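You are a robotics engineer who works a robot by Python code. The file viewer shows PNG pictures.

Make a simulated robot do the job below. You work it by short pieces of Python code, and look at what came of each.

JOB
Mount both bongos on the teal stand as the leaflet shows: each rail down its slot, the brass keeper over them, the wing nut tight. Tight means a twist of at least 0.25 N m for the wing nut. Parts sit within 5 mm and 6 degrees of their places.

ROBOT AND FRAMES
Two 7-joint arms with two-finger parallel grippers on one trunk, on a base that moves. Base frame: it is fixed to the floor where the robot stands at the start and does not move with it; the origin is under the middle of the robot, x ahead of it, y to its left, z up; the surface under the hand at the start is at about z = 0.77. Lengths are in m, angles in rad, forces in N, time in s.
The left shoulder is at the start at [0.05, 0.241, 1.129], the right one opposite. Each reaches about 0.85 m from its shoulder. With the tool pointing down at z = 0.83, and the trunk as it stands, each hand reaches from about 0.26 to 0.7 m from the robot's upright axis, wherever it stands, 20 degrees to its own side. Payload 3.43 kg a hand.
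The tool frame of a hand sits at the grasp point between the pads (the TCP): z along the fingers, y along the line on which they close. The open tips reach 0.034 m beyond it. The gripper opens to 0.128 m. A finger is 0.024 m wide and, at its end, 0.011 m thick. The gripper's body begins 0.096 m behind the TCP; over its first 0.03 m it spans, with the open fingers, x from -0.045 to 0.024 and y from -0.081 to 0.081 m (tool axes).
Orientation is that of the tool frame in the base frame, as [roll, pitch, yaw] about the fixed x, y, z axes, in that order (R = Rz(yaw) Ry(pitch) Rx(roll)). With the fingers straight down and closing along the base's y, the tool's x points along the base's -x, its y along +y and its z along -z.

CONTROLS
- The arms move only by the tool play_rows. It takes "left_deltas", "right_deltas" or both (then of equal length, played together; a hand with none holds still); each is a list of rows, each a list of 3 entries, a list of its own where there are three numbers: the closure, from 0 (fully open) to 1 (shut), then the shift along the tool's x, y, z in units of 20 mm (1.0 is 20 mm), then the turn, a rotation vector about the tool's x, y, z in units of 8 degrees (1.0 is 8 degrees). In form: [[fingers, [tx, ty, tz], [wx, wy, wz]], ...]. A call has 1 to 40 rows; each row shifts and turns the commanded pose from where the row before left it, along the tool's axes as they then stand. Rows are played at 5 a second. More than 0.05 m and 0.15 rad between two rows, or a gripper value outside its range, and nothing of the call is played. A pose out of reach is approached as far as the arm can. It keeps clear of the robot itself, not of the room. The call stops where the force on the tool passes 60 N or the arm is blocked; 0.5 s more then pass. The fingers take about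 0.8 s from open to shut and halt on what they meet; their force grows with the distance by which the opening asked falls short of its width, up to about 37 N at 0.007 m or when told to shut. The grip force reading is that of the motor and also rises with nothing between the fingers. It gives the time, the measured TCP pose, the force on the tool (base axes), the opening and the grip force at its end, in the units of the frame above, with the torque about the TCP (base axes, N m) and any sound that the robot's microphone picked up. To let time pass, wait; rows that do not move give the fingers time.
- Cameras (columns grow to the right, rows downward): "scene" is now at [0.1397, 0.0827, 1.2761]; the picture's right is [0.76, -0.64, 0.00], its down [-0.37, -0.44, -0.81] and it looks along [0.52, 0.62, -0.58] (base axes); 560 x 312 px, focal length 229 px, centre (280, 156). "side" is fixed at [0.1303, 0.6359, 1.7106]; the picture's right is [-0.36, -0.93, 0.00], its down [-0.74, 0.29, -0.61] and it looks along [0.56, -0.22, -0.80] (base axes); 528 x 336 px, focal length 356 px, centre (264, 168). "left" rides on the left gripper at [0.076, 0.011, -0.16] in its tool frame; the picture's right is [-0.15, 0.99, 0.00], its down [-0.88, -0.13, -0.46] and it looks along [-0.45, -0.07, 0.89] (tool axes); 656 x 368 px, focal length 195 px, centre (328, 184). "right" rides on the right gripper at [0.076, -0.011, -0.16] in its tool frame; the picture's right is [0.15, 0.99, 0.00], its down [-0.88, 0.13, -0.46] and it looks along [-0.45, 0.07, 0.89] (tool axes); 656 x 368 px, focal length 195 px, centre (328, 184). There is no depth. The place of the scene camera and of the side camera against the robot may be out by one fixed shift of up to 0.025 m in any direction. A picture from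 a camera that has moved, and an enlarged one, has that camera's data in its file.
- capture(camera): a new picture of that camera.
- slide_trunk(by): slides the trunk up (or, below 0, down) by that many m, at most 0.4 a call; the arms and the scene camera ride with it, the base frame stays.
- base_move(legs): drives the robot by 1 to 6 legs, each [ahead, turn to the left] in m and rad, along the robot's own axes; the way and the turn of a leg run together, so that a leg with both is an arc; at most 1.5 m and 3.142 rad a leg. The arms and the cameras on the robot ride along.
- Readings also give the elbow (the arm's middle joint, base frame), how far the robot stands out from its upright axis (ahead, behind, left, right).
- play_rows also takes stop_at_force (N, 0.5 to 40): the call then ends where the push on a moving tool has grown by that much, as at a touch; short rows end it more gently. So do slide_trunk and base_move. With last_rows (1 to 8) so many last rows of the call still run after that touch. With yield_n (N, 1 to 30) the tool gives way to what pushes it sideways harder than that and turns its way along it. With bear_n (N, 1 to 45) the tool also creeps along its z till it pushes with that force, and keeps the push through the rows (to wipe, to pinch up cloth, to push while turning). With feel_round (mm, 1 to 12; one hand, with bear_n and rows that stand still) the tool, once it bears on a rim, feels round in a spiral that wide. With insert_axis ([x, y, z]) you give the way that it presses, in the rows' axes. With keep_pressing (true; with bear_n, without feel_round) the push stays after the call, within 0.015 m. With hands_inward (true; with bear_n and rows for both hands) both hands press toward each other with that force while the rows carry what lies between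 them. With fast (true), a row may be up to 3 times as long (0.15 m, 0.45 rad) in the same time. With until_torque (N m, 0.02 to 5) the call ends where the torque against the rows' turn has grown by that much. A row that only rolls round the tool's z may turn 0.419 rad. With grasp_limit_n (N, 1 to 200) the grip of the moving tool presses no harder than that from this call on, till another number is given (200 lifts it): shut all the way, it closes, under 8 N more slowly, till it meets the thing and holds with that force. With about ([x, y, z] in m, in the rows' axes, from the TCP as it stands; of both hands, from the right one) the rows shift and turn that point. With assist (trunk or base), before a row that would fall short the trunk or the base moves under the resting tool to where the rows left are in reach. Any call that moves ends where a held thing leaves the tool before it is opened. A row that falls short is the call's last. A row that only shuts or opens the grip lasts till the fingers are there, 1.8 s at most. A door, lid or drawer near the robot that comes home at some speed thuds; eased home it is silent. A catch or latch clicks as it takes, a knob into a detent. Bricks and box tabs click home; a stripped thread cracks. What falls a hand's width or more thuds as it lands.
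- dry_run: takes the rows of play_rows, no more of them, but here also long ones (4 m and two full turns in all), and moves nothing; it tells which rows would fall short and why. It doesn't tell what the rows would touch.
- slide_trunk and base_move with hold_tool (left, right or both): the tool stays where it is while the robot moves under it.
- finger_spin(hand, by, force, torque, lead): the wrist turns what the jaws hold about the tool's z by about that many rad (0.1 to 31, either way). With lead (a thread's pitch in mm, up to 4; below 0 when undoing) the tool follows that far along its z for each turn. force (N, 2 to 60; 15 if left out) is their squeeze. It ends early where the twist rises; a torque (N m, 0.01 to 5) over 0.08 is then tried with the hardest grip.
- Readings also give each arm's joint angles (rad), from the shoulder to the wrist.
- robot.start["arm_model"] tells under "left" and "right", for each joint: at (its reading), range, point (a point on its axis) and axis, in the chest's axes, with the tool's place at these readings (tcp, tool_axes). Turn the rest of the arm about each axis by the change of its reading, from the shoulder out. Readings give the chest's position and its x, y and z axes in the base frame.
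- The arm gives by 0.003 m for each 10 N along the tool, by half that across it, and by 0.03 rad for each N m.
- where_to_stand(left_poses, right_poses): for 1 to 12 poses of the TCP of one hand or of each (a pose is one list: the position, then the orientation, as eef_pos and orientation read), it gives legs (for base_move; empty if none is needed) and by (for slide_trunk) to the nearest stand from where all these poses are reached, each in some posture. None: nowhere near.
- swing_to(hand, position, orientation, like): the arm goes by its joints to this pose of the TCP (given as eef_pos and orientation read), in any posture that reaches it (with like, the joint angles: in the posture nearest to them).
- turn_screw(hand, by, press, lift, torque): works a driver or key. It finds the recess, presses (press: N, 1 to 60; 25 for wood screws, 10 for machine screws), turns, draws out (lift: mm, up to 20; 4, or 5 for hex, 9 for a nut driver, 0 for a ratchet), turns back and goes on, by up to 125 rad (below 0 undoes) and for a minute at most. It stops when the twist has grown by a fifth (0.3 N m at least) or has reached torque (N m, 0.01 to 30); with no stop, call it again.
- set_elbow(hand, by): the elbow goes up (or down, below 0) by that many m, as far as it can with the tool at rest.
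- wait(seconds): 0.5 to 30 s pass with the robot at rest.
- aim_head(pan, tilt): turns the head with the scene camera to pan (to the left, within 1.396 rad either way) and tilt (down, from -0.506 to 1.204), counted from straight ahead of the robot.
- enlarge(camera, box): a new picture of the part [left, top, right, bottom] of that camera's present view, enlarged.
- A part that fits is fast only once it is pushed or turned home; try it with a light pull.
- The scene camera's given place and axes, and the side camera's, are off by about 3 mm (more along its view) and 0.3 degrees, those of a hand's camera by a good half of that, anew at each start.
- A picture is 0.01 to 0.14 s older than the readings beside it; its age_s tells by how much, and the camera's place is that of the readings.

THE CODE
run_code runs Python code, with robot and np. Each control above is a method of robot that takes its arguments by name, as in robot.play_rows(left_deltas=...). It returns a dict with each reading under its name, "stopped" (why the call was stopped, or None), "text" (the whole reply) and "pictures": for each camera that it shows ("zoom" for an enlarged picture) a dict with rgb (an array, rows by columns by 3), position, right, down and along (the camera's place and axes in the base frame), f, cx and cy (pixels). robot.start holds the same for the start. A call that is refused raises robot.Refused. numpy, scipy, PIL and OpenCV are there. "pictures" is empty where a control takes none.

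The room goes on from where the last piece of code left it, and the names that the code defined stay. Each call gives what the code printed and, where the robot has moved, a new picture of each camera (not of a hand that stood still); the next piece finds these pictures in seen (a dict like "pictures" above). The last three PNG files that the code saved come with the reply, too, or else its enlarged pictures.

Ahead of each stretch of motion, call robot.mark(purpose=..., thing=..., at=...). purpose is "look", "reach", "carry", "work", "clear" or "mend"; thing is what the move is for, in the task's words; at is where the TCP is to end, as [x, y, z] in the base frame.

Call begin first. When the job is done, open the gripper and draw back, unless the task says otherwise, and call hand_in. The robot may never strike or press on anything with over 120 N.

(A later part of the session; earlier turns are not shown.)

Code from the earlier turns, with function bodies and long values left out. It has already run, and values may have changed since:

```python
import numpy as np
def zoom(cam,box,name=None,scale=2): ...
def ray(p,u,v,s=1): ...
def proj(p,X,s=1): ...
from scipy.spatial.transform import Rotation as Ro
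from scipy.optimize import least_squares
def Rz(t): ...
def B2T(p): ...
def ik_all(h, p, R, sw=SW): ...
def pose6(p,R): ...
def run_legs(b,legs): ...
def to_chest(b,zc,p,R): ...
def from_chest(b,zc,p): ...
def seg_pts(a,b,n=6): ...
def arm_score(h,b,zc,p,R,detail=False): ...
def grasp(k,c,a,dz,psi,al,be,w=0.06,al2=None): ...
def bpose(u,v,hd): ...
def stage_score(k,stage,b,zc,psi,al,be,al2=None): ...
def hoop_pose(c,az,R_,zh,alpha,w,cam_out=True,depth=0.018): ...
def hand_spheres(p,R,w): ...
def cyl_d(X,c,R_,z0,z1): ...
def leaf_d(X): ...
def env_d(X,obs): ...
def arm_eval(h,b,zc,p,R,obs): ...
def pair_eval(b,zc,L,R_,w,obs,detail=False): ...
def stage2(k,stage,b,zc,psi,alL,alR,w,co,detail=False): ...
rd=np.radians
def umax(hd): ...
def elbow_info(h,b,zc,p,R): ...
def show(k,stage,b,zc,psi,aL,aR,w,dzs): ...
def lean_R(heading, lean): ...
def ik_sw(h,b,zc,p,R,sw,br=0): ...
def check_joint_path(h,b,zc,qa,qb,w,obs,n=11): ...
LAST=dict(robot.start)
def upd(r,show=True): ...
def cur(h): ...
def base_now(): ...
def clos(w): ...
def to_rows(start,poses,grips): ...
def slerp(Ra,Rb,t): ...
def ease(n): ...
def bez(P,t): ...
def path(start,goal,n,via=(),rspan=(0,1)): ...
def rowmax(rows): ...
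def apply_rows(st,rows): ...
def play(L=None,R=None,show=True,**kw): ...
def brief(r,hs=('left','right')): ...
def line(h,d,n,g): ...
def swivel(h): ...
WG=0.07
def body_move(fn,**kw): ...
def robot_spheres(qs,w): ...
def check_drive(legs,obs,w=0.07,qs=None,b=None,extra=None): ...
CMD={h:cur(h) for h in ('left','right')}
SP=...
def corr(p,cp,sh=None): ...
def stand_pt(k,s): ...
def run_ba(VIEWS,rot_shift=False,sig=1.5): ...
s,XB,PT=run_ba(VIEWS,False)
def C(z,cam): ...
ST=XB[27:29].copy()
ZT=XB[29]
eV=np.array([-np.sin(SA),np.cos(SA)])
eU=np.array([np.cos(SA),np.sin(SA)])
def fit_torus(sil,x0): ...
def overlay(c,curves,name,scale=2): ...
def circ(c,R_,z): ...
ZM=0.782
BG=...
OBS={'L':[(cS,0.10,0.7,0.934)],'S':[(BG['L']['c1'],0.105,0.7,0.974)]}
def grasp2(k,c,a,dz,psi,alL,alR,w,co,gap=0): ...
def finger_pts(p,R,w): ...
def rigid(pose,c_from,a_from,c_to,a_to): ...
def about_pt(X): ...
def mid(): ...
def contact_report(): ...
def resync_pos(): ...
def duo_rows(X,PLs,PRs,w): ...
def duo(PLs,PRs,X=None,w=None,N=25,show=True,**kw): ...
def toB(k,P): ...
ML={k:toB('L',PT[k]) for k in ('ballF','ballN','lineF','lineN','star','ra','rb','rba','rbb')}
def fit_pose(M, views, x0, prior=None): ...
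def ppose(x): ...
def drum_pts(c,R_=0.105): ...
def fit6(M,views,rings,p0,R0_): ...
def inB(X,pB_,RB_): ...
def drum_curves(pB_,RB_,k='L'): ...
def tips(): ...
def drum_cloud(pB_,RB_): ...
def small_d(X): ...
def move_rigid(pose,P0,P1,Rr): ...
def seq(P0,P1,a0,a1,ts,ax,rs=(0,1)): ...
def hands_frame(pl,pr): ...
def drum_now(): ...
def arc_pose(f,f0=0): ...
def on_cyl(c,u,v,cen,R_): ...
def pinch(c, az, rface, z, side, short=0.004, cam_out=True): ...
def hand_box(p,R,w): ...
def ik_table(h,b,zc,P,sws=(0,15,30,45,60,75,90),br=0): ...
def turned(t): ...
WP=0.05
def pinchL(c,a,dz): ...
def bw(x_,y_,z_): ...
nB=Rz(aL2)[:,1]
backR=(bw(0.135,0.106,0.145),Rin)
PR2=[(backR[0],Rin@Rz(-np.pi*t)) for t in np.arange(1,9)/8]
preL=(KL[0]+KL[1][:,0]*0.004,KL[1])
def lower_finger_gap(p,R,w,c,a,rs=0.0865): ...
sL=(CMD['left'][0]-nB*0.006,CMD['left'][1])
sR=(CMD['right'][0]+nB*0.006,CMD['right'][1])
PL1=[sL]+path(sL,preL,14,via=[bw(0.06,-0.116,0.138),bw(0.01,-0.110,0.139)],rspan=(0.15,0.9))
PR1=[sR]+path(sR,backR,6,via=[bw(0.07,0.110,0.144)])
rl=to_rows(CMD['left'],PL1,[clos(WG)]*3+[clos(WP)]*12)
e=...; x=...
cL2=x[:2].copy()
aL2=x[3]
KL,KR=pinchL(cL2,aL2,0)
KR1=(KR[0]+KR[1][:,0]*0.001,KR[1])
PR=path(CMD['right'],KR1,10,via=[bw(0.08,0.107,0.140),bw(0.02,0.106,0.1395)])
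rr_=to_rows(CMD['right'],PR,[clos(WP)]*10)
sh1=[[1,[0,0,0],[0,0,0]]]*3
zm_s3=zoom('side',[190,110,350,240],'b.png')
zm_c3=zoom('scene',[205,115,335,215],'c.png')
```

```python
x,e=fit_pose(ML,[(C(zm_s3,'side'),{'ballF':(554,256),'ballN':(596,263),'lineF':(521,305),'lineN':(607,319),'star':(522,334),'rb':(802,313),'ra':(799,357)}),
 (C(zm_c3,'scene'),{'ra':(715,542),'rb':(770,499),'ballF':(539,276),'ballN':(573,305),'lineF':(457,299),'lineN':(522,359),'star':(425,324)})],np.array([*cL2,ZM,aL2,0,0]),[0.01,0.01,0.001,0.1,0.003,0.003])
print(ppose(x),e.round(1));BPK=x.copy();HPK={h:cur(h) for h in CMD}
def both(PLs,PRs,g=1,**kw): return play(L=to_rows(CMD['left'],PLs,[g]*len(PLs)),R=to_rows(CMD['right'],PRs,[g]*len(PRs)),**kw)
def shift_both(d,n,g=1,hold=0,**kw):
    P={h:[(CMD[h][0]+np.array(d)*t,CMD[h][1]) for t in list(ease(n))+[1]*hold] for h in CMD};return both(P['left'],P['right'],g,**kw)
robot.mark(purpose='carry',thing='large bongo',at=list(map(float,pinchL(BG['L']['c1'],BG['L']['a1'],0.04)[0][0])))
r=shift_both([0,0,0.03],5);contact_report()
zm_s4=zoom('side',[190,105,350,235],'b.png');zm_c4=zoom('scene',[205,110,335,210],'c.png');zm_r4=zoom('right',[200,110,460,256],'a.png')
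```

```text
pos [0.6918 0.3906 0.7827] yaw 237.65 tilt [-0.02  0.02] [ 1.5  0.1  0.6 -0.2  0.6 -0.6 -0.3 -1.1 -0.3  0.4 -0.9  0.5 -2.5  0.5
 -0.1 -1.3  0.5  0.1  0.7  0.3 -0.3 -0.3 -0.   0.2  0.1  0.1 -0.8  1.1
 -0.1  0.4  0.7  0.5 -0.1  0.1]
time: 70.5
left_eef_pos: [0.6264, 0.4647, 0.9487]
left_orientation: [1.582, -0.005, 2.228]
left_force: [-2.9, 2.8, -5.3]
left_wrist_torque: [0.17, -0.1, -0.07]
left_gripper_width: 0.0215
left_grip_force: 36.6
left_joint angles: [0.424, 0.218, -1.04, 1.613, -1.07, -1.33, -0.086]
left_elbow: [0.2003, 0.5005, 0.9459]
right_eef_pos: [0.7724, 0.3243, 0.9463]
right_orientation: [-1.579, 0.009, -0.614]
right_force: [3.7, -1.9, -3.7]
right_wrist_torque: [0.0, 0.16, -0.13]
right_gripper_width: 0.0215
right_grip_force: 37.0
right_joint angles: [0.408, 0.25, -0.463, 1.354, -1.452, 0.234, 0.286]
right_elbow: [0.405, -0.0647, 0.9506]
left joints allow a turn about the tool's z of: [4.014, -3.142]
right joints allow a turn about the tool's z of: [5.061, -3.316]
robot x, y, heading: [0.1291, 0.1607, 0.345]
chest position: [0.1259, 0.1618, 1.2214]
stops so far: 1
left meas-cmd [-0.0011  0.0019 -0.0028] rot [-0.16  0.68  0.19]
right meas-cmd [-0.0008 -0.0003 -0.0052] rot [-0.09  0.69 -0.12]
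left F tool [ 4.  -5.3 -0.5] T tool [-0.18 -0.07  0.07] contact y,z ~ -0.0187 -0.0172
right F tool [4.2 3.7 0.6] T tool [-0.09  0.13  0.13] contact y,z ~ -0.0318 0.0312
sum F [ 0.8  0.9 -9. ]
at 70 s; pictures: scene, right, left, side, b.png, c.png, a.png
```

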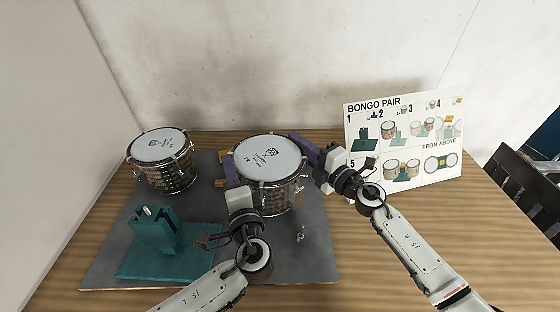

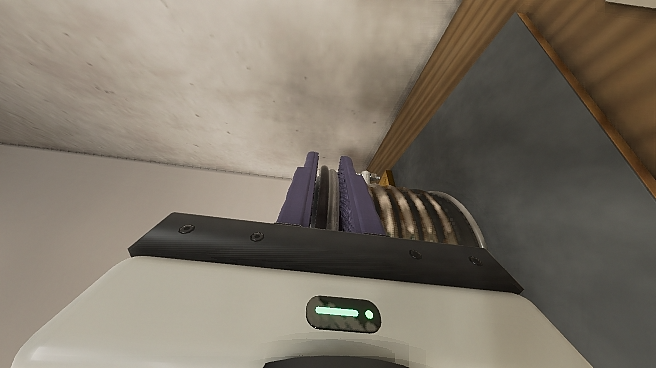

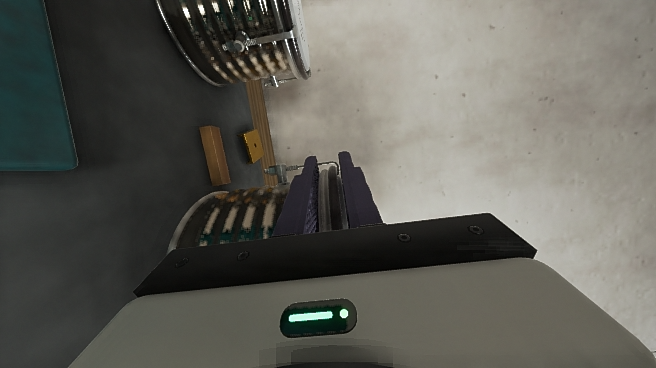

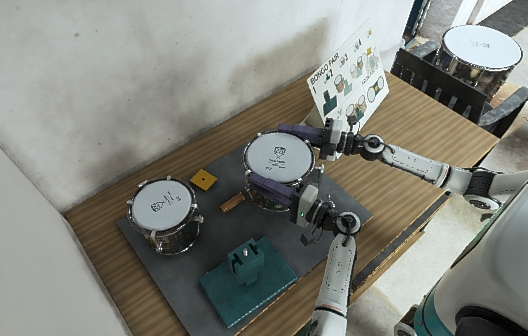

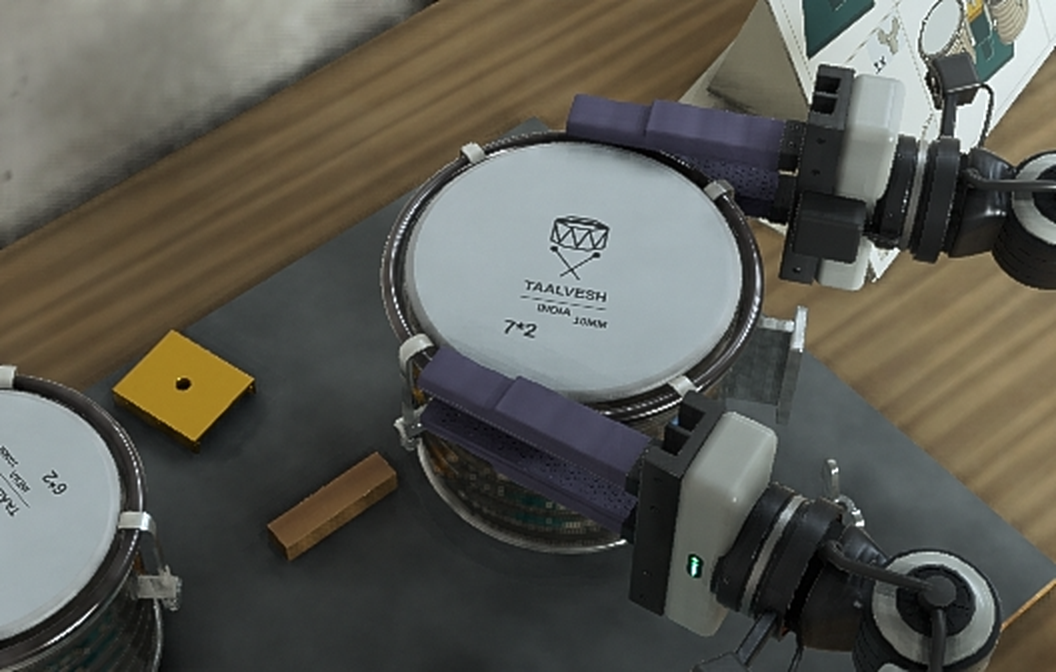

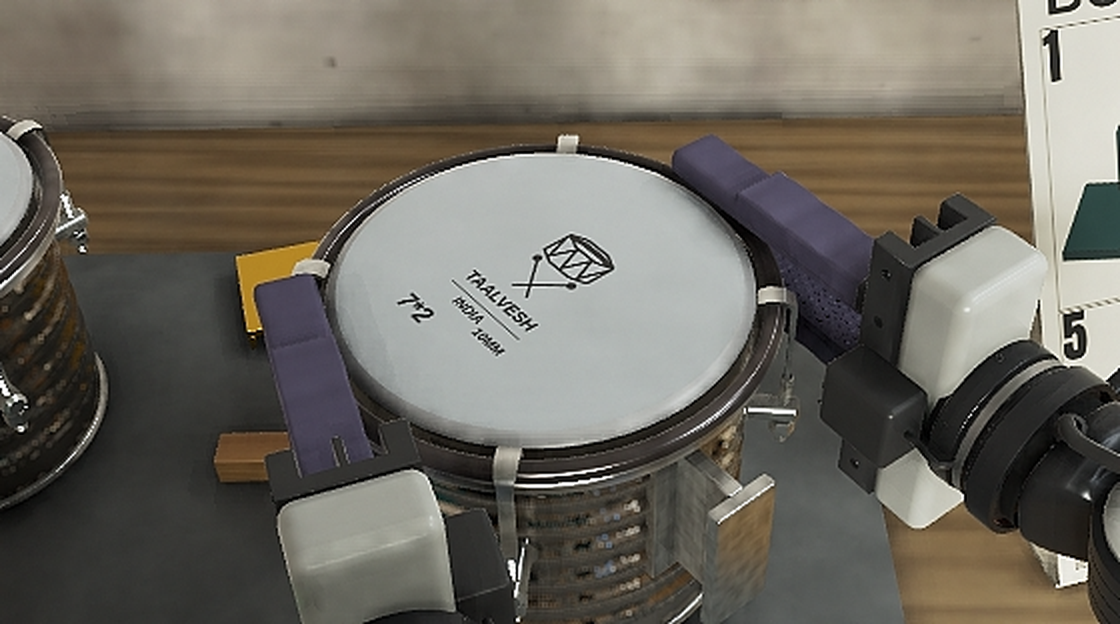

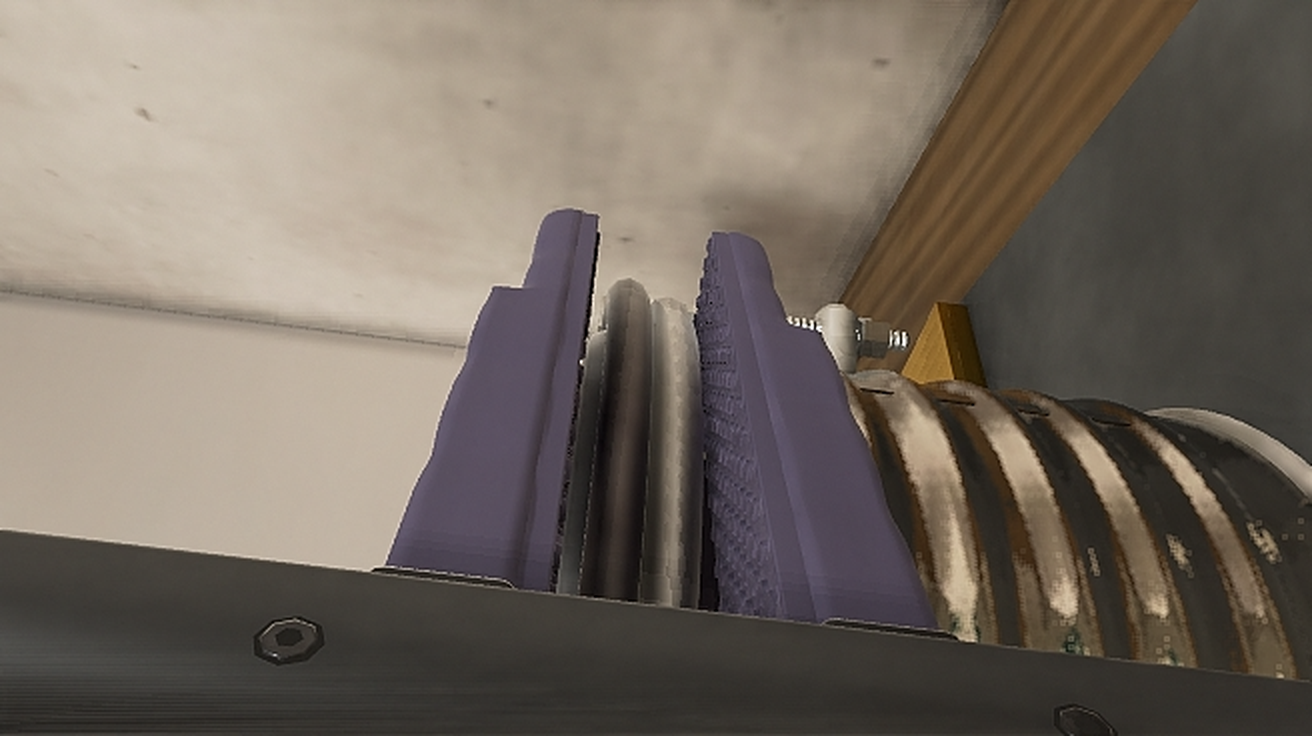

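```python
def kabsch(A,B):
    ca,cb=A.mean(0),B.mean(0);u_,_,v_=np.linalg.svd((B-cb).T@(A-ca));R=u_@np.diag([1,1,np.linalg.det(u_@v_)])@v_;return R,cb-R@ca
def hand_marks(H):
    L=np.array([[0,0,0],[0.1,0,0],[-0.1,0,0],[0,0.1,0],[0,-0.1,0],[0,0,0.1],[0,0,-0.1]]);return np.concatenate([H[h][0]+L@H[h][1].T for h in('left','right')])
def x2T(x): return x[:3].copy(),Ro.from_rotvec([x[4],x[5],0]).as_matrix()@Rz(x[3])
def T2x(p,R):
    z=R[:,2];ax=np.cross([0,0,1.],z);Rt=Ro.from_rotvec(ax).as_matrix();Ry_=Rt.T@R;return np.r_[p,np.arctan2(Ry_[1,0],Ry_[0,0])%(2*np.pi),ax[:2]]
REF=dict(H=HPK,T=x2T(np.r_[BPK[:2],ZM,BPK[3],0,0]))
def drum_kin():
    R,t=kabsch(hand_marks(REF['H']),hand_marks({h:cur(h) for h in CMD}));return R@REF['T'][0]+t,R@REF['T'][1]
print(ppose(T2x(*drum_kin())))
def drum_path(T0,T1,n,via=(),rspan=(0,1)):
    P=path(T0,T1,n,via,rspan);out={}
    for h in CMD: out[h]=[(p+R@T0[1].T@(CMD[h][0]-T0[0]),R@T0[1].T@CMD[h][1]) for p,R in P]
    return out['left'],out['right'],P
TURN=rd(43);T0=drum_kin();pv=np.array([*LAST['robot x, y, heading'][:2],0]);b,zc=base_now()
cT=pv+Rz(-TURN)@(np.array([*BG['L']['c1'],0])-pv)+[0,0,ZM+0.207];T1=(cT,Rz(BG['L']['a1']-TURN));print(B2T(cT))
A,B,P=drum_path(T0,T1,14,via=[T0[0]+[0,0,0.12]])
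for i in range(0,14,2): print('drum %.3f'%env_d(drum_cloud(*P[i]),OBS['L']).min(),'hands',[env_d(hand_box(*h,0.022),OBS['L']).min().round(3) for h in (A[i],B[i])])
ik_table('left',b,zc,A[-1]);ik_table('right',b,zc,B[-1],br=1)
print(robot.dry_run(left_deltas=to_rows(CMD['left'],A,[1]*14),right_deltas=to_rows(CMD['right'],B,[1]*14))['text'])
print(rowmax(to_rows(CMD['right'],B,[1]*14)))
```

```text
pos [0.6902 0.3908 0.8082] yaw 238.16 tilt [0.1  0.75]
[0.7938 0.1152 0.989 ]
drum 0.116 hands [np.float64(0.073), np.float64(0.049)]
drum 0.117 hands [np.float64(0.076), np.float64(0.061)]
drum 0.119 hands [np.float64(0.082), np.float64(0.075)]
drum 0.119 hands [np.float64(0.102), np.float64(0.08)]
drum 0.118 hands [np.float64(0.129), np.float64(0.085)]
drum 0.110 hands [np.float64(0.153), np.float64(0.088)]
drum 0.102 hands [np.float64(0.17), np.float64(0.09)]
    left d 0.414 margins {0: np.float64(0.11), 15: np.float64(0.26), 30: np.float64(0.39), 45: np.float64(0.31), 60: np.float64(0.18), 75: np.float64(0.09), 90: np.float64(0.04)} q@30 [ 0.66 -0.01 -0.93  1.78 -0.95 -1.54 -0.55] wall 0.22
    right d 0.456 margins {0: np.float64(0.41), 15: np.float64(0.6), 30: np.float64(0.77), 45: np.float64(0.85), 60: np.float64(0.75), 75: np.float64(-0.13), 90: np.float64(0.69)} q@30 [ 0.66  0.37 -0.37  1.59 -2.03  0.56  1.11] wall 0.753
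every row is in reach
(np.float64(0.0188723593465474), np.float64(0.005406113348442775))
at 70 s; pictures: scene, side
```

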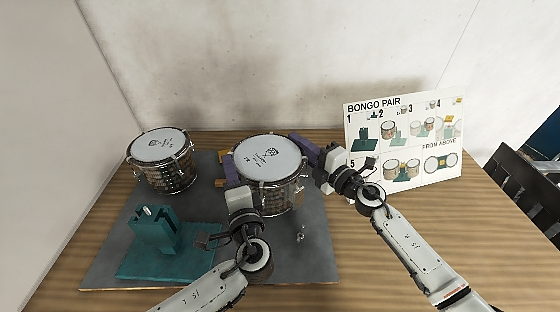

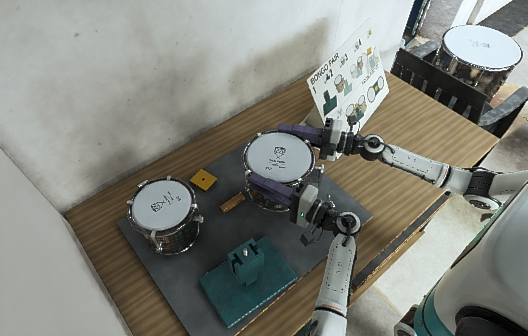

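```python
r=both(A,B);contact_report();print(swivel('left'),swivel('right'))
T0=drum_kin();print(ppose(T2x(*T0)))
b,zc=base_now();cc=to_chest(b,zc,*T0)
check_drive([[0,TURN]],OBS['L'],w=0.022,extra=lambda bb,z:' drum %.3f'%env_d(drum_cloud(from_chest(bb,z,cc[0]),Rz(bb[2])@cc[1]),OBS['L']).min())
zm_r5=zoom('right',[200,110,460,256],'a.png')
```

```text
time: 73.7
left_eef_pos: [0.6533, 0.4262, 1.1306]
left_orientation: [1.568, 0.012, 2.277]
left_force: [-4.1, 0.5, -5.5]
left_wrist_torque: [0.09, -0.18, 0.01]
left_gripper_width: 0.0215
left_grip_force: 36.6
left_joint angles: [0.668, -0.005, -0.932, 1.78, -0.93, -1.534, -0.545]
left_elbow: [0.2839, 0.4597, 0.9884]
right_eef_pos: [0.8045, 0.2943, 1.1331]
right_orientation: [-1.571, -0.006, -0.567]
right_force: [3.5, -1.3, -3.8]
right_wrist_torque: [0.05, 0.15, -0.23]
right_gripper_width: 0.0215
right_grip_force: 37.1
right_joint angles: [0.632, 0.333, -0.309, 1.606, -2.07, 0.602, 1.1]
right_elbow: [0.4684, -0.0725, 0.9947]
left joints allow a turn about the tool's z of: [4.014, -2.094]
right joints allow a turn about the tool's z of: [2.443, -5.411]
robot x, y, heading: [0.1291, 0.1607, 0.345]
chest position: [0.1259, 0.1618, 1.2215]
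stops so far: 1
left meas-cmd [ 0.0023  0.0027 -0.0008] rot [-0.36  0.18 -0.09]
right meas-cmd [ 0.0006  0.0009 -0.0004] rot [-0.13  0.47 -0.52]
left F tool [ 3.1 -5.5 -2.8] T tool [-0.2   0.01 -0.05] contact y,z ~ 0.0156 0.0025
right F tool [3.6 3.8 0.8] T tool [-0.04  0.23  0.15] contact y,z ~ -0.0423 0.0633
sum F [-0.6 -0.8 -9.3]
(np.float64(31.0), np.float64(0.4150529702288788)) (np.float64(26.0), np.float64(0.4525096995028207))
pos [0.7231 0.3553 0.9924] yaw 240.93 tilt [-0.28 -0.57]
[0.172 0.113]   10  arms 0.098 (29) table 0.108 drum 0.108
[0.172 0.113]   19  arms 0.096 (8) table 0.087 drum 0.060
[0.172 0.113]   28  arms 0.075 (8) table 0.069 drum 0.023
[0.172 0.113]   36  arms 0.077 (8) table 0.056 drum 0.024
[0.172 0.113]   45  arms 0.086 (28) table 0.048 drum 0.030
at 74 s; pictures: scene, right, left, side, a.png
```

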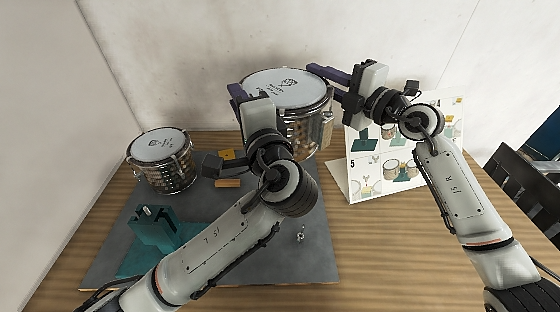

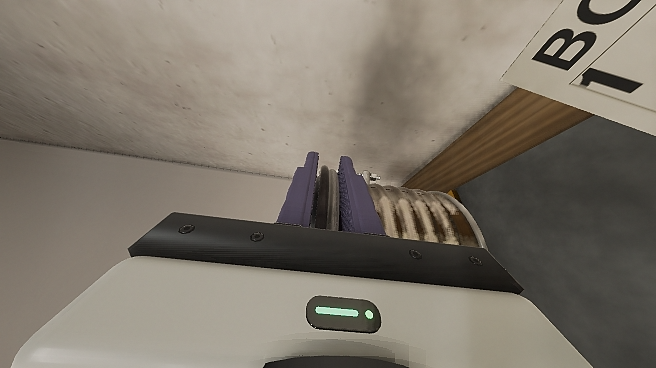

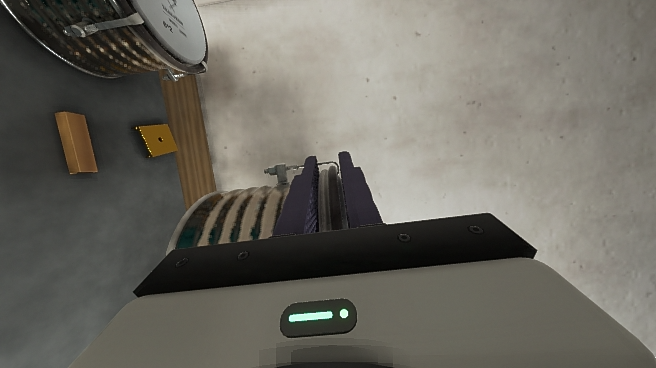

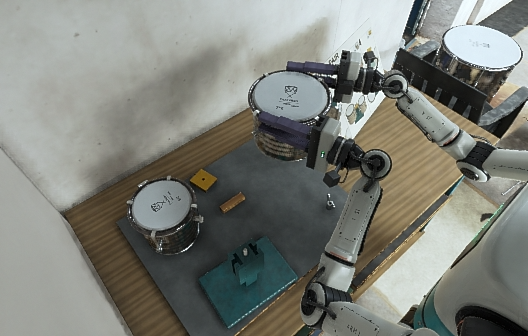

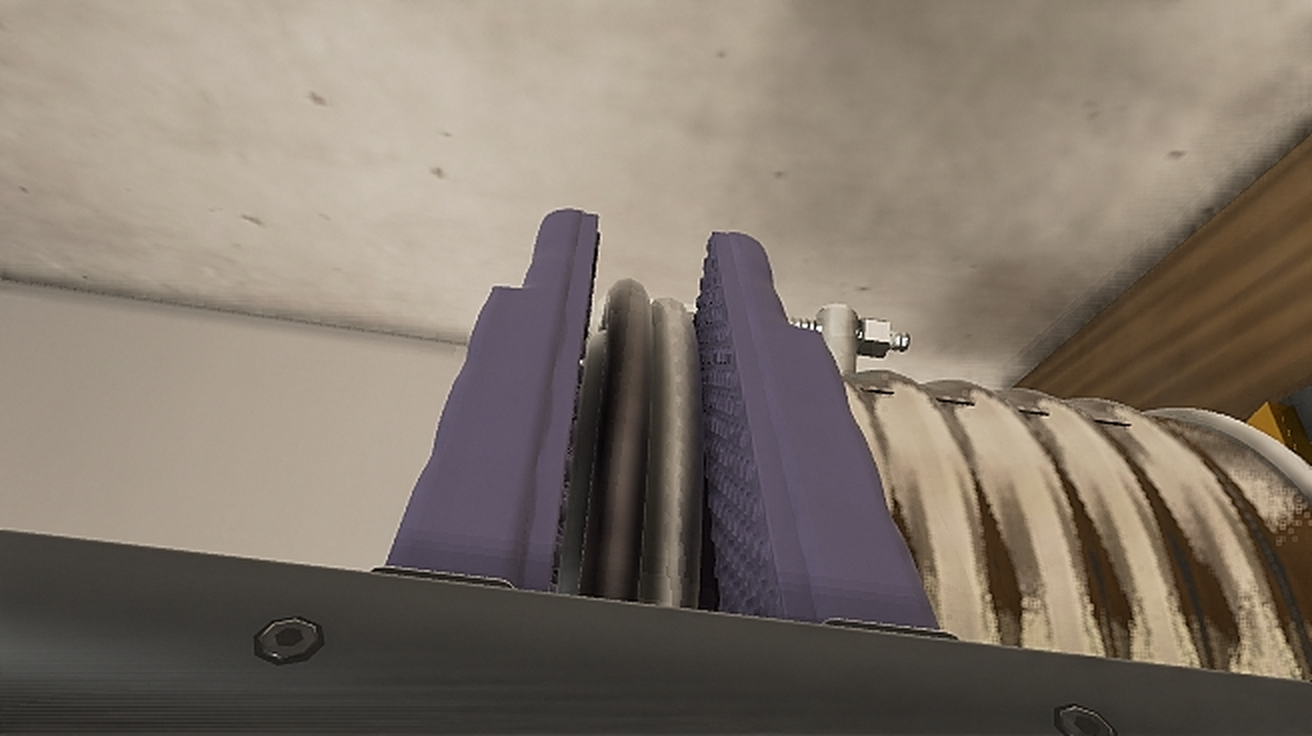

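```python
r=body_move(robot.base_move,legs=[[0.0,float(rd(42.5))]]);contact_report()
T0=drum_kin();print(ppose(T2x(*T0)),'target',BG['L']['c1'],np.degrees(BG['L']['a1']))
```

```text
time: 76.2
left_eef_pos: [0.3313, 0.7146, 1.1311]
left_orientation: [1.567, 0.012, 3.03]
left_force: [-3.5, -1.2, -6.2]
left_wrist_torque: [0.04, -0.04, -0.25]
left_gripper_width: 0.0215
left_grip_force: 36.6
left_joint angles: [0.67, -0.009, -0.932, 1.775, -0.934, -1.536, -0.543]
left_elbow: [0.0392, 0.4864, 0.9875]
right_eef_pos: [0.5341, 0.7217, 1.1316]
right_orientation: [-1.57, -0.007, 0.191]
right_force: [3.8, 1.4, -5.2]
right_wrist_torque: [0.1, 0.07, 0.06]
right_gripper_width: 0.0215
right_grip_force: 37.2
right_joint angles: [0.635, 0.337, -0.309, 1.6, -2.054, 0.604, 1.089]
right_elbow: [0.5374, 0.224, 0.9991]
robot x, y, heading: [0.1251, 0.1638, 1.108]
chest position: [0.1256, 0.1622, 1.2215]
stops so far: 1
left meas-cmd [ 0.007   0.0004 -0.0003] rot [-0.33 -0.12 -0.67]
right meas-cmd [ 0.0094 -0.0042 -0.0019] rot [-0.35  0.21 -0.81]
table pose [0.1696 0.1154] 45.48372370049522 1.2215
left F tool [ 3.4 -6.2 -1.6] T tool [-0.04 -0.25 -0.04] contact y,z ~ 0.0106 -0.0732
right F tool [4.  5.2 0.6] T tool [ 0.11 -0.06  0.05] contact y,z ~ -0.0126 -0.0149
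sum F [  0.3   0.2 -11.4]
pos [0.431  0.7107 0.9919] yaw 284.10 tilt [ 0.24 -0.25] target [0.4283 0.7053] 284.25313013930116
at 76 s; pictures: scene, right, left, side
```

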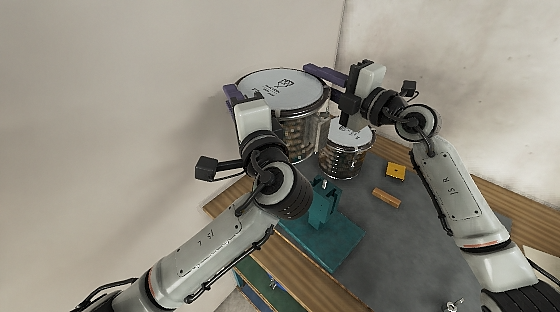

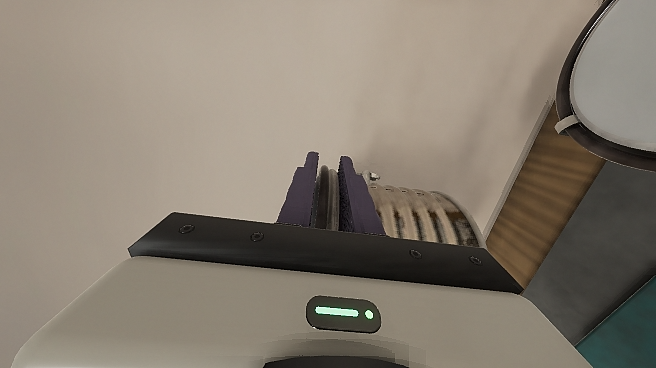

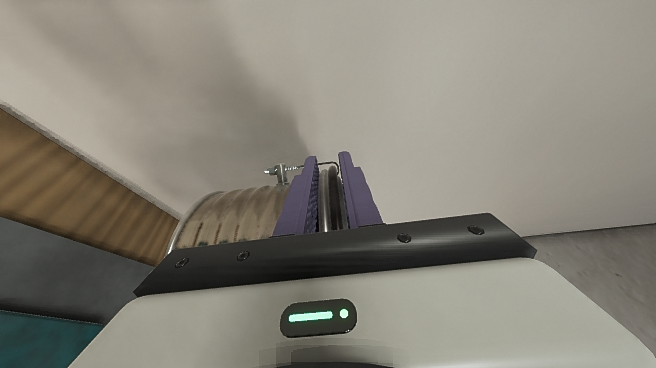

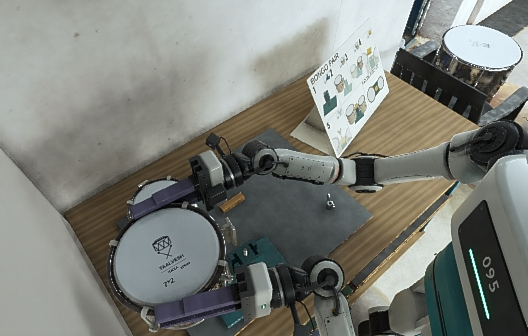

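```python
print(LAST['chest axes'])
def base_now():
    c=np.array(LAST['chest position']);ax=np.array(LAST['chest axes']);return np.array([c[0],c[1],np.arctan2(ax[0][1],ax[0][0])]),c[2]
b,zc=base_now();print(b)
dh=(b[2]-1.108)+0.0
H_before={'left':2.277,'right':-0.567};print('hand yaw change',3.03-2.277,0.191+0.567,'used',1.108-0.345)
dh=0.7555-(1.108-0.345)
for h in CMD:
    c_=np.array([b[0],b[1],0]);CMD[h]=(c_+Rz(dh)@(CMD[h][0]-c_),Rz(dh)@CMD[h][1]);print(h,cur(h)[0]-CMD[h][0],np.degrees(Ro.from_matrix(cur(h)[1]@CMD[h][1].T).as_rotvec()))
def target_T(k,gap):
    g=BG[k];return np.array([*g['c1'],ZT-0.058+gap]),Rz(g['a1'])
A,B,P=drum_path(T0,target_T('L',0.009),9,via=[np.array([*BG['L']['c1'],0.96])])
print(robot.dry_run(left_deltas=to_rows(CMD['left'],A,[1]*9),right_deltas=to_rows(CMD['right'],B,[1]*9))['text'])
r=both(A,B);contact_report();T0=drum_kin();print(ppose(T2x(*T0)),'target',target_T('L',0.009)[0])
def look_slot(sgn,names=('a.png','b.png'),dz=0.02):
    X=np.array([*(ST+sgn*eV*0.02),ZT+dz]);out=[]
    for cam,nm,(w_,h_) in (('scene',names[0],(47,26)),('side',names[1],(44,28))):
        c=C(robot.capture(camera=cam)['pictures'][cam],cam);u,v=proj(c,X)[0]
        out.append(C(zoom(cam,[int(u-w_),int(v-h_),int(u+w_),int(v+h_)],nm),cam))
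    return out
vs,vd=look_slot(1)
```

```text
[[0.4511, 0.8925, -0.001], [-0.8925, 0.4511, 0.0002], [0.0007, 0.0008, 1.0]]
[0.1256 0.1622 1.1028]
hand yaw change 0.7529999999999997 0.758 used 0.7630000000000001
left [ 0.0029  0.0019 -0.0003] [-0.3297 -0.116  -0.2375]
right [ 0.0052 -0.0011 -0.0019] [-0.3478  0.2071 -0.3789]
every row is in reach
time: 78.6
left_eef_pos: [0.3276, 0.7096, 1.0366]
left_orientation: [1.569, 0.01, 3.036]
left_force: [-3.8, 1.2, -5.1]
left_wrist_torque: [-0.01, 0.01, -0.17]
left_gripper_width: 0.0215
left_grip_force: 36.4
left_joint angles: [0.532, 0.04, -1.009, 1.653, -1.047, -1.463, -0.307]
left_elbow: [0.0114, 0.4627, 0.9586]
right_eef_pos: [0.5292, 0.7152, 1.0366]
right_orientation: [-1.573, -0.001, 0.192]
right_force: [4.2, 0.1, -4.1]
right_wrist_torque: [0.09, 0.06, 0.4]
right_gripper_width: 0.0215
right_grip_force: 36.2
right_joint angles: [0.496, 0.333, -0.347, 1.487, -1.754, 0.445, 0.7]
right_elbow: [0.5189, 0.1936, 0.9727]
left joints allow a turn about the tool's z of: [4.014, -2.443]
right joints allow a turn about the tool's z of: [2.618, -3.84]
robot x, y, heading: [0.1251, 0.1638, 1.108]
chest position: [0.1254, 0.1623, 1.2215]
stops so far: 1
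left meas-cmd [ 0.0012  0.002  -0.0016] rot [-0.19 -0.24 -0.05]
right meas-cmd [ 0.0023 -0.0031 -0.0028] rot [-0.34  0.26 -0.47]
left F tool [ 4.  -5.1  0.8] T tool [ 0.01 -0.17  0.01] contact y,z ~ -0.0022 -0.0429
right F tool [ 4.1  4.1 -0.7] T tool [ 0.1  -0.4   0.04] contact y,z ~ -0.0099 -0.0967
sum F [ 0.4  1.3 -9.2]
pos [0.4262 0.7046 0.8971] yaw 283.91 tilt [ 0.08 -0.09] target [0.4283 0.7053 0.8982]
at 79 s; pictures: scene, right, left, side, a.png, b.png
```

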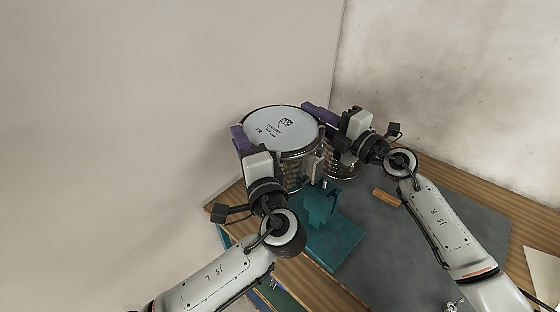

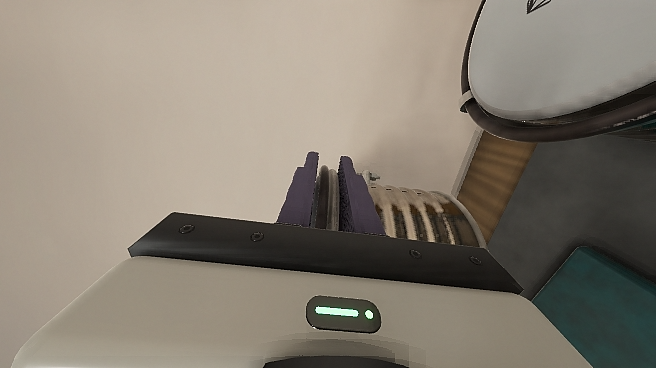

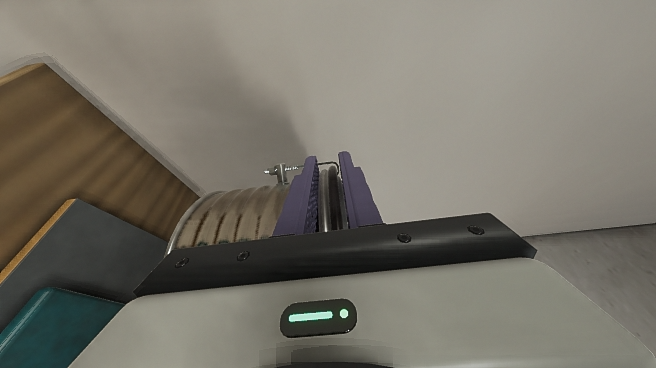

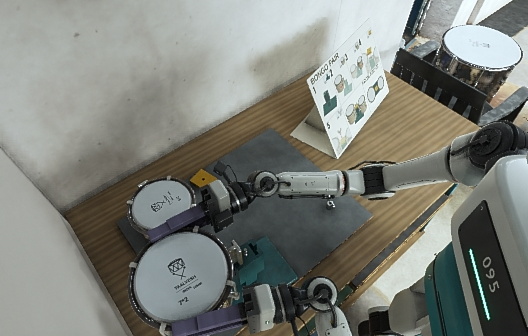

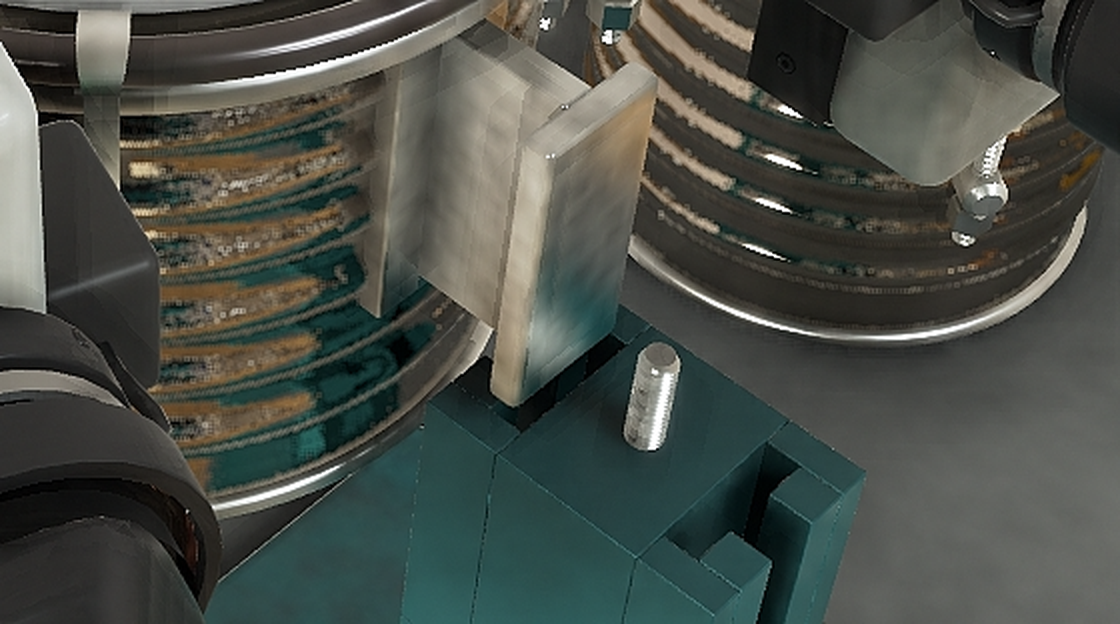

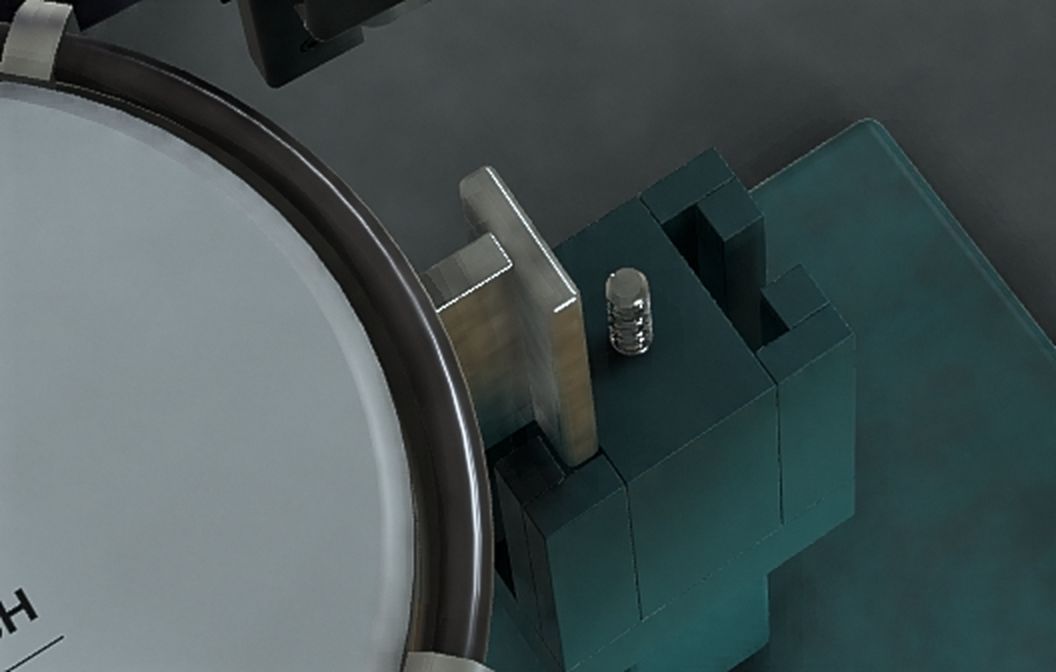

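```python
SX=XB[27:35].copy();STUD=np.array([ST[0],ST[1],0.9714])
def refine_cam(c,obs):
    X=np.array([stand_pt(k,SX) if k in SP else STUD for k in obs]);uv=np.array(list(obs.values()))
    f=lambda x:np.r_[(proj(corr(c,x),X,2)-uv).ravel()/1.2,x/np.array([0.001]*3+[rd(0.15)]*3)]
    s=least_squares(f,np.zeros(6),loss='soft_l1',x_scale=[0.001]*3+[0.002]*3);print('cam',(s.x*np.array([1000]*3+[57.3]*3)).round(2),'res',np.abs(s.fun[:-6]).max().round(1));return corr(c,s.x)
# rail head in its own frame: origin at the middle of the foot, x outward from the drum, y across, z up
def rail_edge(nm,dims,r):
    t,w,h=dims;cs=[]
    for e in (0,1):
        c=[]
        for ch,(lo,hi) in zip(nm,((-t/2+r,t/2-r),(-w/2+r,w/2-r),(r,h-r))): c.append(lo if ch=='-' else hi if ch=='+' else (lo,hi)[e])
        cs.append(c)
    return np.array(cs)
def fit_rail(sil,x0,sig):
    def f(x):
        p,R=x2T(x[:6]);out=[]
        for c,obs in sil:
            for nm,uv in obs:
                a,b_=rail_edge(nm,x[6:9],0.001)@R.T+p;o,d=ray(c,*uv,2);n=np.cross(b_-a,d);n/=np.linalg.norm(n)
                cen=p+R@np.array([0,0,x[8]/2]);n*=np.sign(n@(a-cen))
                out.append(((o-a)@n-0.001)/0.0002)
        return np.r_[out,(x-x0)/sig]
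    s=least_squares(f,x0,loss='soft_l1',x_scale=sig);return s.x,s.fun
def rail_from_drum(T,k): return T[0]+T[1]@np.array([BG[k]['dr']-0.003,0,0.058]),T[1]
def slot_centre(sgn): return np.array([*(ST+sgn*eV*0.0211),ZT])
def report_rail(x,sgn):
    d=x[:3]-slot_centre(sgn);a=BG['L' if sgn>0 else 'S']['a1']
    print('foot off (back, left, up) mm',np.round([d[:2]@eU*1e3,d[:2]@eV*1e3,d[2]*1e3],2),'yaw off %.2f'%np.degrees((x[3]-a+np.pi)%(2*np.pi)-np.pi),'tilt',np.degrees(x[4:6]).round(2),'dims',x[6:]*1e3)
def draw_rail(c,x,sgn,name):
    p,R=x2T(x[:6]);cv=[(rail_edge(nm,x[6:9],0)@R.T+p,(255,0,0)) for nm in ('++*','+-*','-+*','--*','+*-','-*-','*+-','*--','+*+','-*+','*++','*-+')]
    sc=slot_centre(sgn);U3=np.r_[eU,0];V3=np.r_[eV,0]
    cv.append((np.array([sc+U3*a*0.0161+V3*b_*0.0041 for a,b_ in((1,1),(1,-1),(-1,-1),(-1,1),(1,1))]),(0,255,0)))
    overlay(c,cv,name)
vs2=refine_cam(vs,{'sF+':(496,455),'sF-':(637,558),'sB+':(652,325),'sB-':(789,421),'BR':(867,470),'FR':(713,615),'FL':(427,402),'stud':(659,357)})
vd2=refine_cam(vd,{'FL':(547,538),'sF+':(626,486),'sF-':(776,385),'FR':(855,335),'BR':(714,148),'sB-':(640,196),'stud':(626,287)})
x0=np.r_[T2x(*rail_from_drum(T0,'L')),0.006,0.030,0.0665];report_rail(x0,1)
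sig=np.array([0.004,0.004,0.004,rd(1),rd(0.4),rd(0.4),0.0003,0.0003,0.0007])
sil=[(vs2,[('--*',(524,160)),('--*',(492,385)),('++*',(657,90)),('++*',(615,322)),('+*-',(530,398)),('+*-',(605,338)),('*--',(503,401)),('-*+',(540,130)),('-*+',(620,68)),('*++',(646,67))]),
(vd2,[('+-*',(584,310)),('+-*',(599,445)),('+*+',(500,178)),('+*+',(572,281)),('*++',(473,173)),('*--',(587,460)),('-+*',(462,200))])]
xr,e=fit_rail(sil,x0,sig);report_rail(xr,1);print(e.round(1))
draw_rail(vs2,xr,1,'a.png');draw_rail(vd2,xr,1,'b.png')
```

```text
cam [ 0.29  0.3  -0.14 -0.08 -0.02  0.04] res 2.1
cam [ 0.18 -0.11  0.06  0.   -0.03 -0.09] res 2.5
foot off (back, left, up) mm [-3.06 -0.32  7.8 ] yaw off -0.35 tilt [ 0.08 -0.09] dims [ 6.  30.  66.5]
foot off (back, left, up) mm [-2.42  0.27  6.19] yaw off -0.26 tilt [-0.18 -0.05] dims [ 6.5443 30.3403 69.1356]
[-0.1  0.2 -0.3  0.2 -0.1  1.2 -0.4 -0.6  0.9  0.   0.8 -0.5  0.3 -0.4
  0.5  0.9  0.4  0.1  0.2 -0.4  0.1 -0.6  0.1  1.8  1.1  3.8]
at 79 s; pictures: a.png, b.png
```

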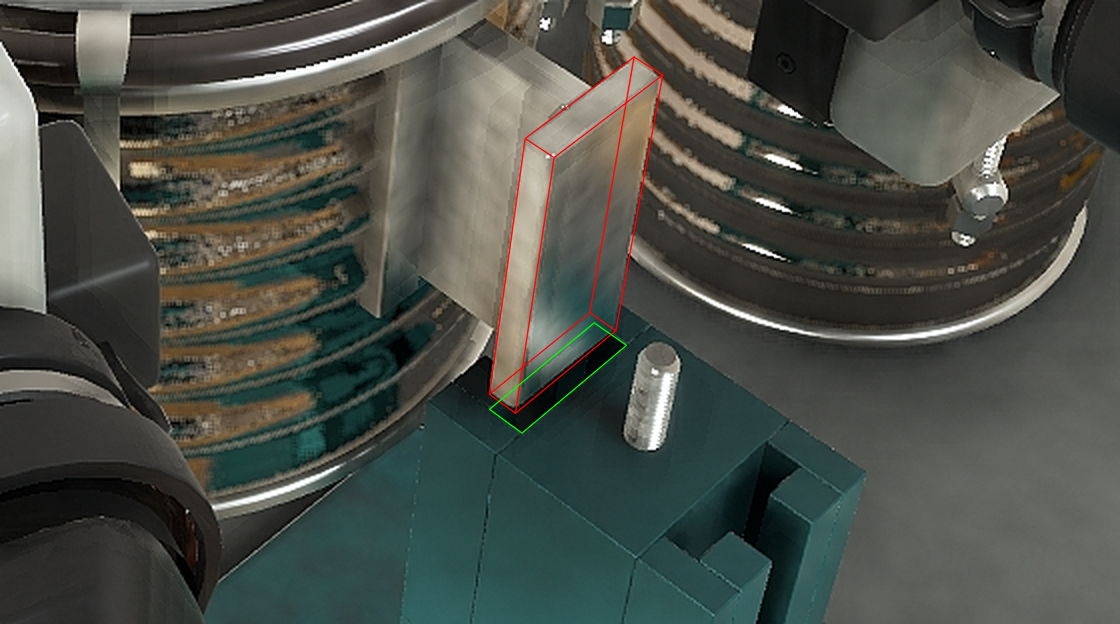

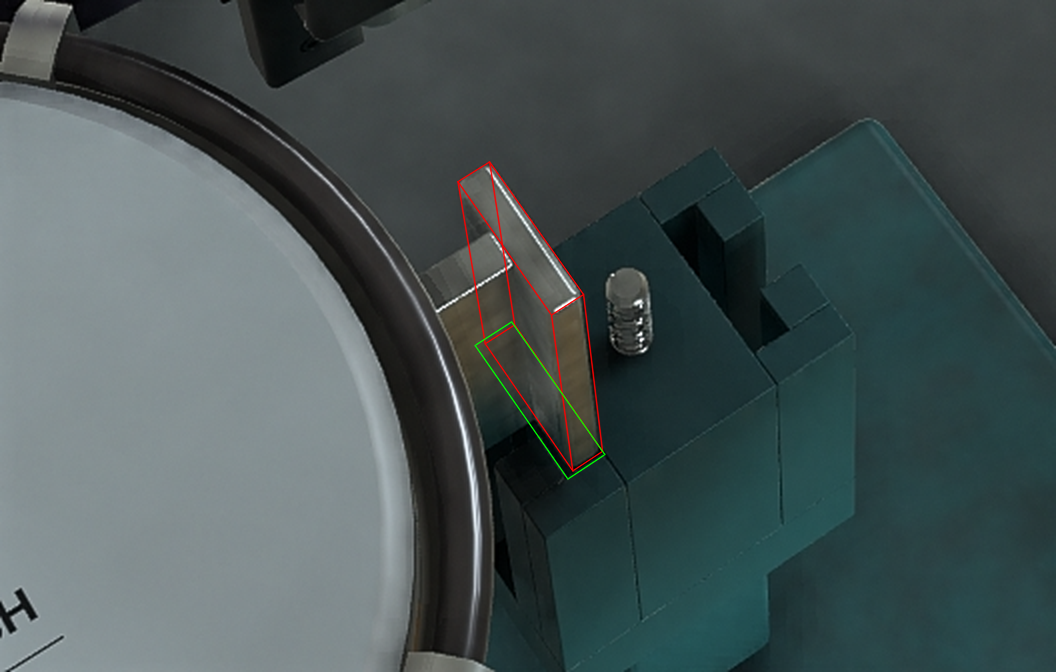

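```python
RD=xr[6:].copy()
def set_ref(x): REF['H']={h:cur(h) for h in CMD};REF['T']=x2T(x[:6])
set_ref(xr)
def rail_now(): return np.r_[T2x(*drum_kin()),RD]
def aim_rail(sgn,gap,n=3,gain=1.0,rot=1.0,**kw):
    T0=drum_kin();a=BG['L' if sgn>0 else 'S']['a1'];tg=slot_centre(sgn)+[0,0,gap]
    p1=T0[0]+(tg-T0[0])*np.array([gain,gain,1]);A,B,P=drum_path(T0,(p1,slerp(T0[1],Rz(a),rot)),n)
    return both(A,B,**kw)
r=aim_rail(1,0.003,show=False);print(r['stopped']);contact_report()
x0=rail_now();report_rail(x0,1)
vs,vd=look_slot(1)
```

```text
None
left F tool [ 2.9 -4.9 -0.1] T tool [-0.07  0.2  -0.02] contact y,z ~ 0.0077 0.0698
right F tool [3.4 5.3 0. ] T tool [0.05 0.24 0.02] contact y,z ~ -0.0064 0.0708
sum F [  0.5   0.9 -10.2]
foot off (back, left, up) mm [ 3.07 -0.13  3.08] yaw off 0.42 tilt [-0.08 -0.05] dims [ 6.5443 30.3403 69.1356]
at 80 s; pictures: scene, side, a.png, b.png
```

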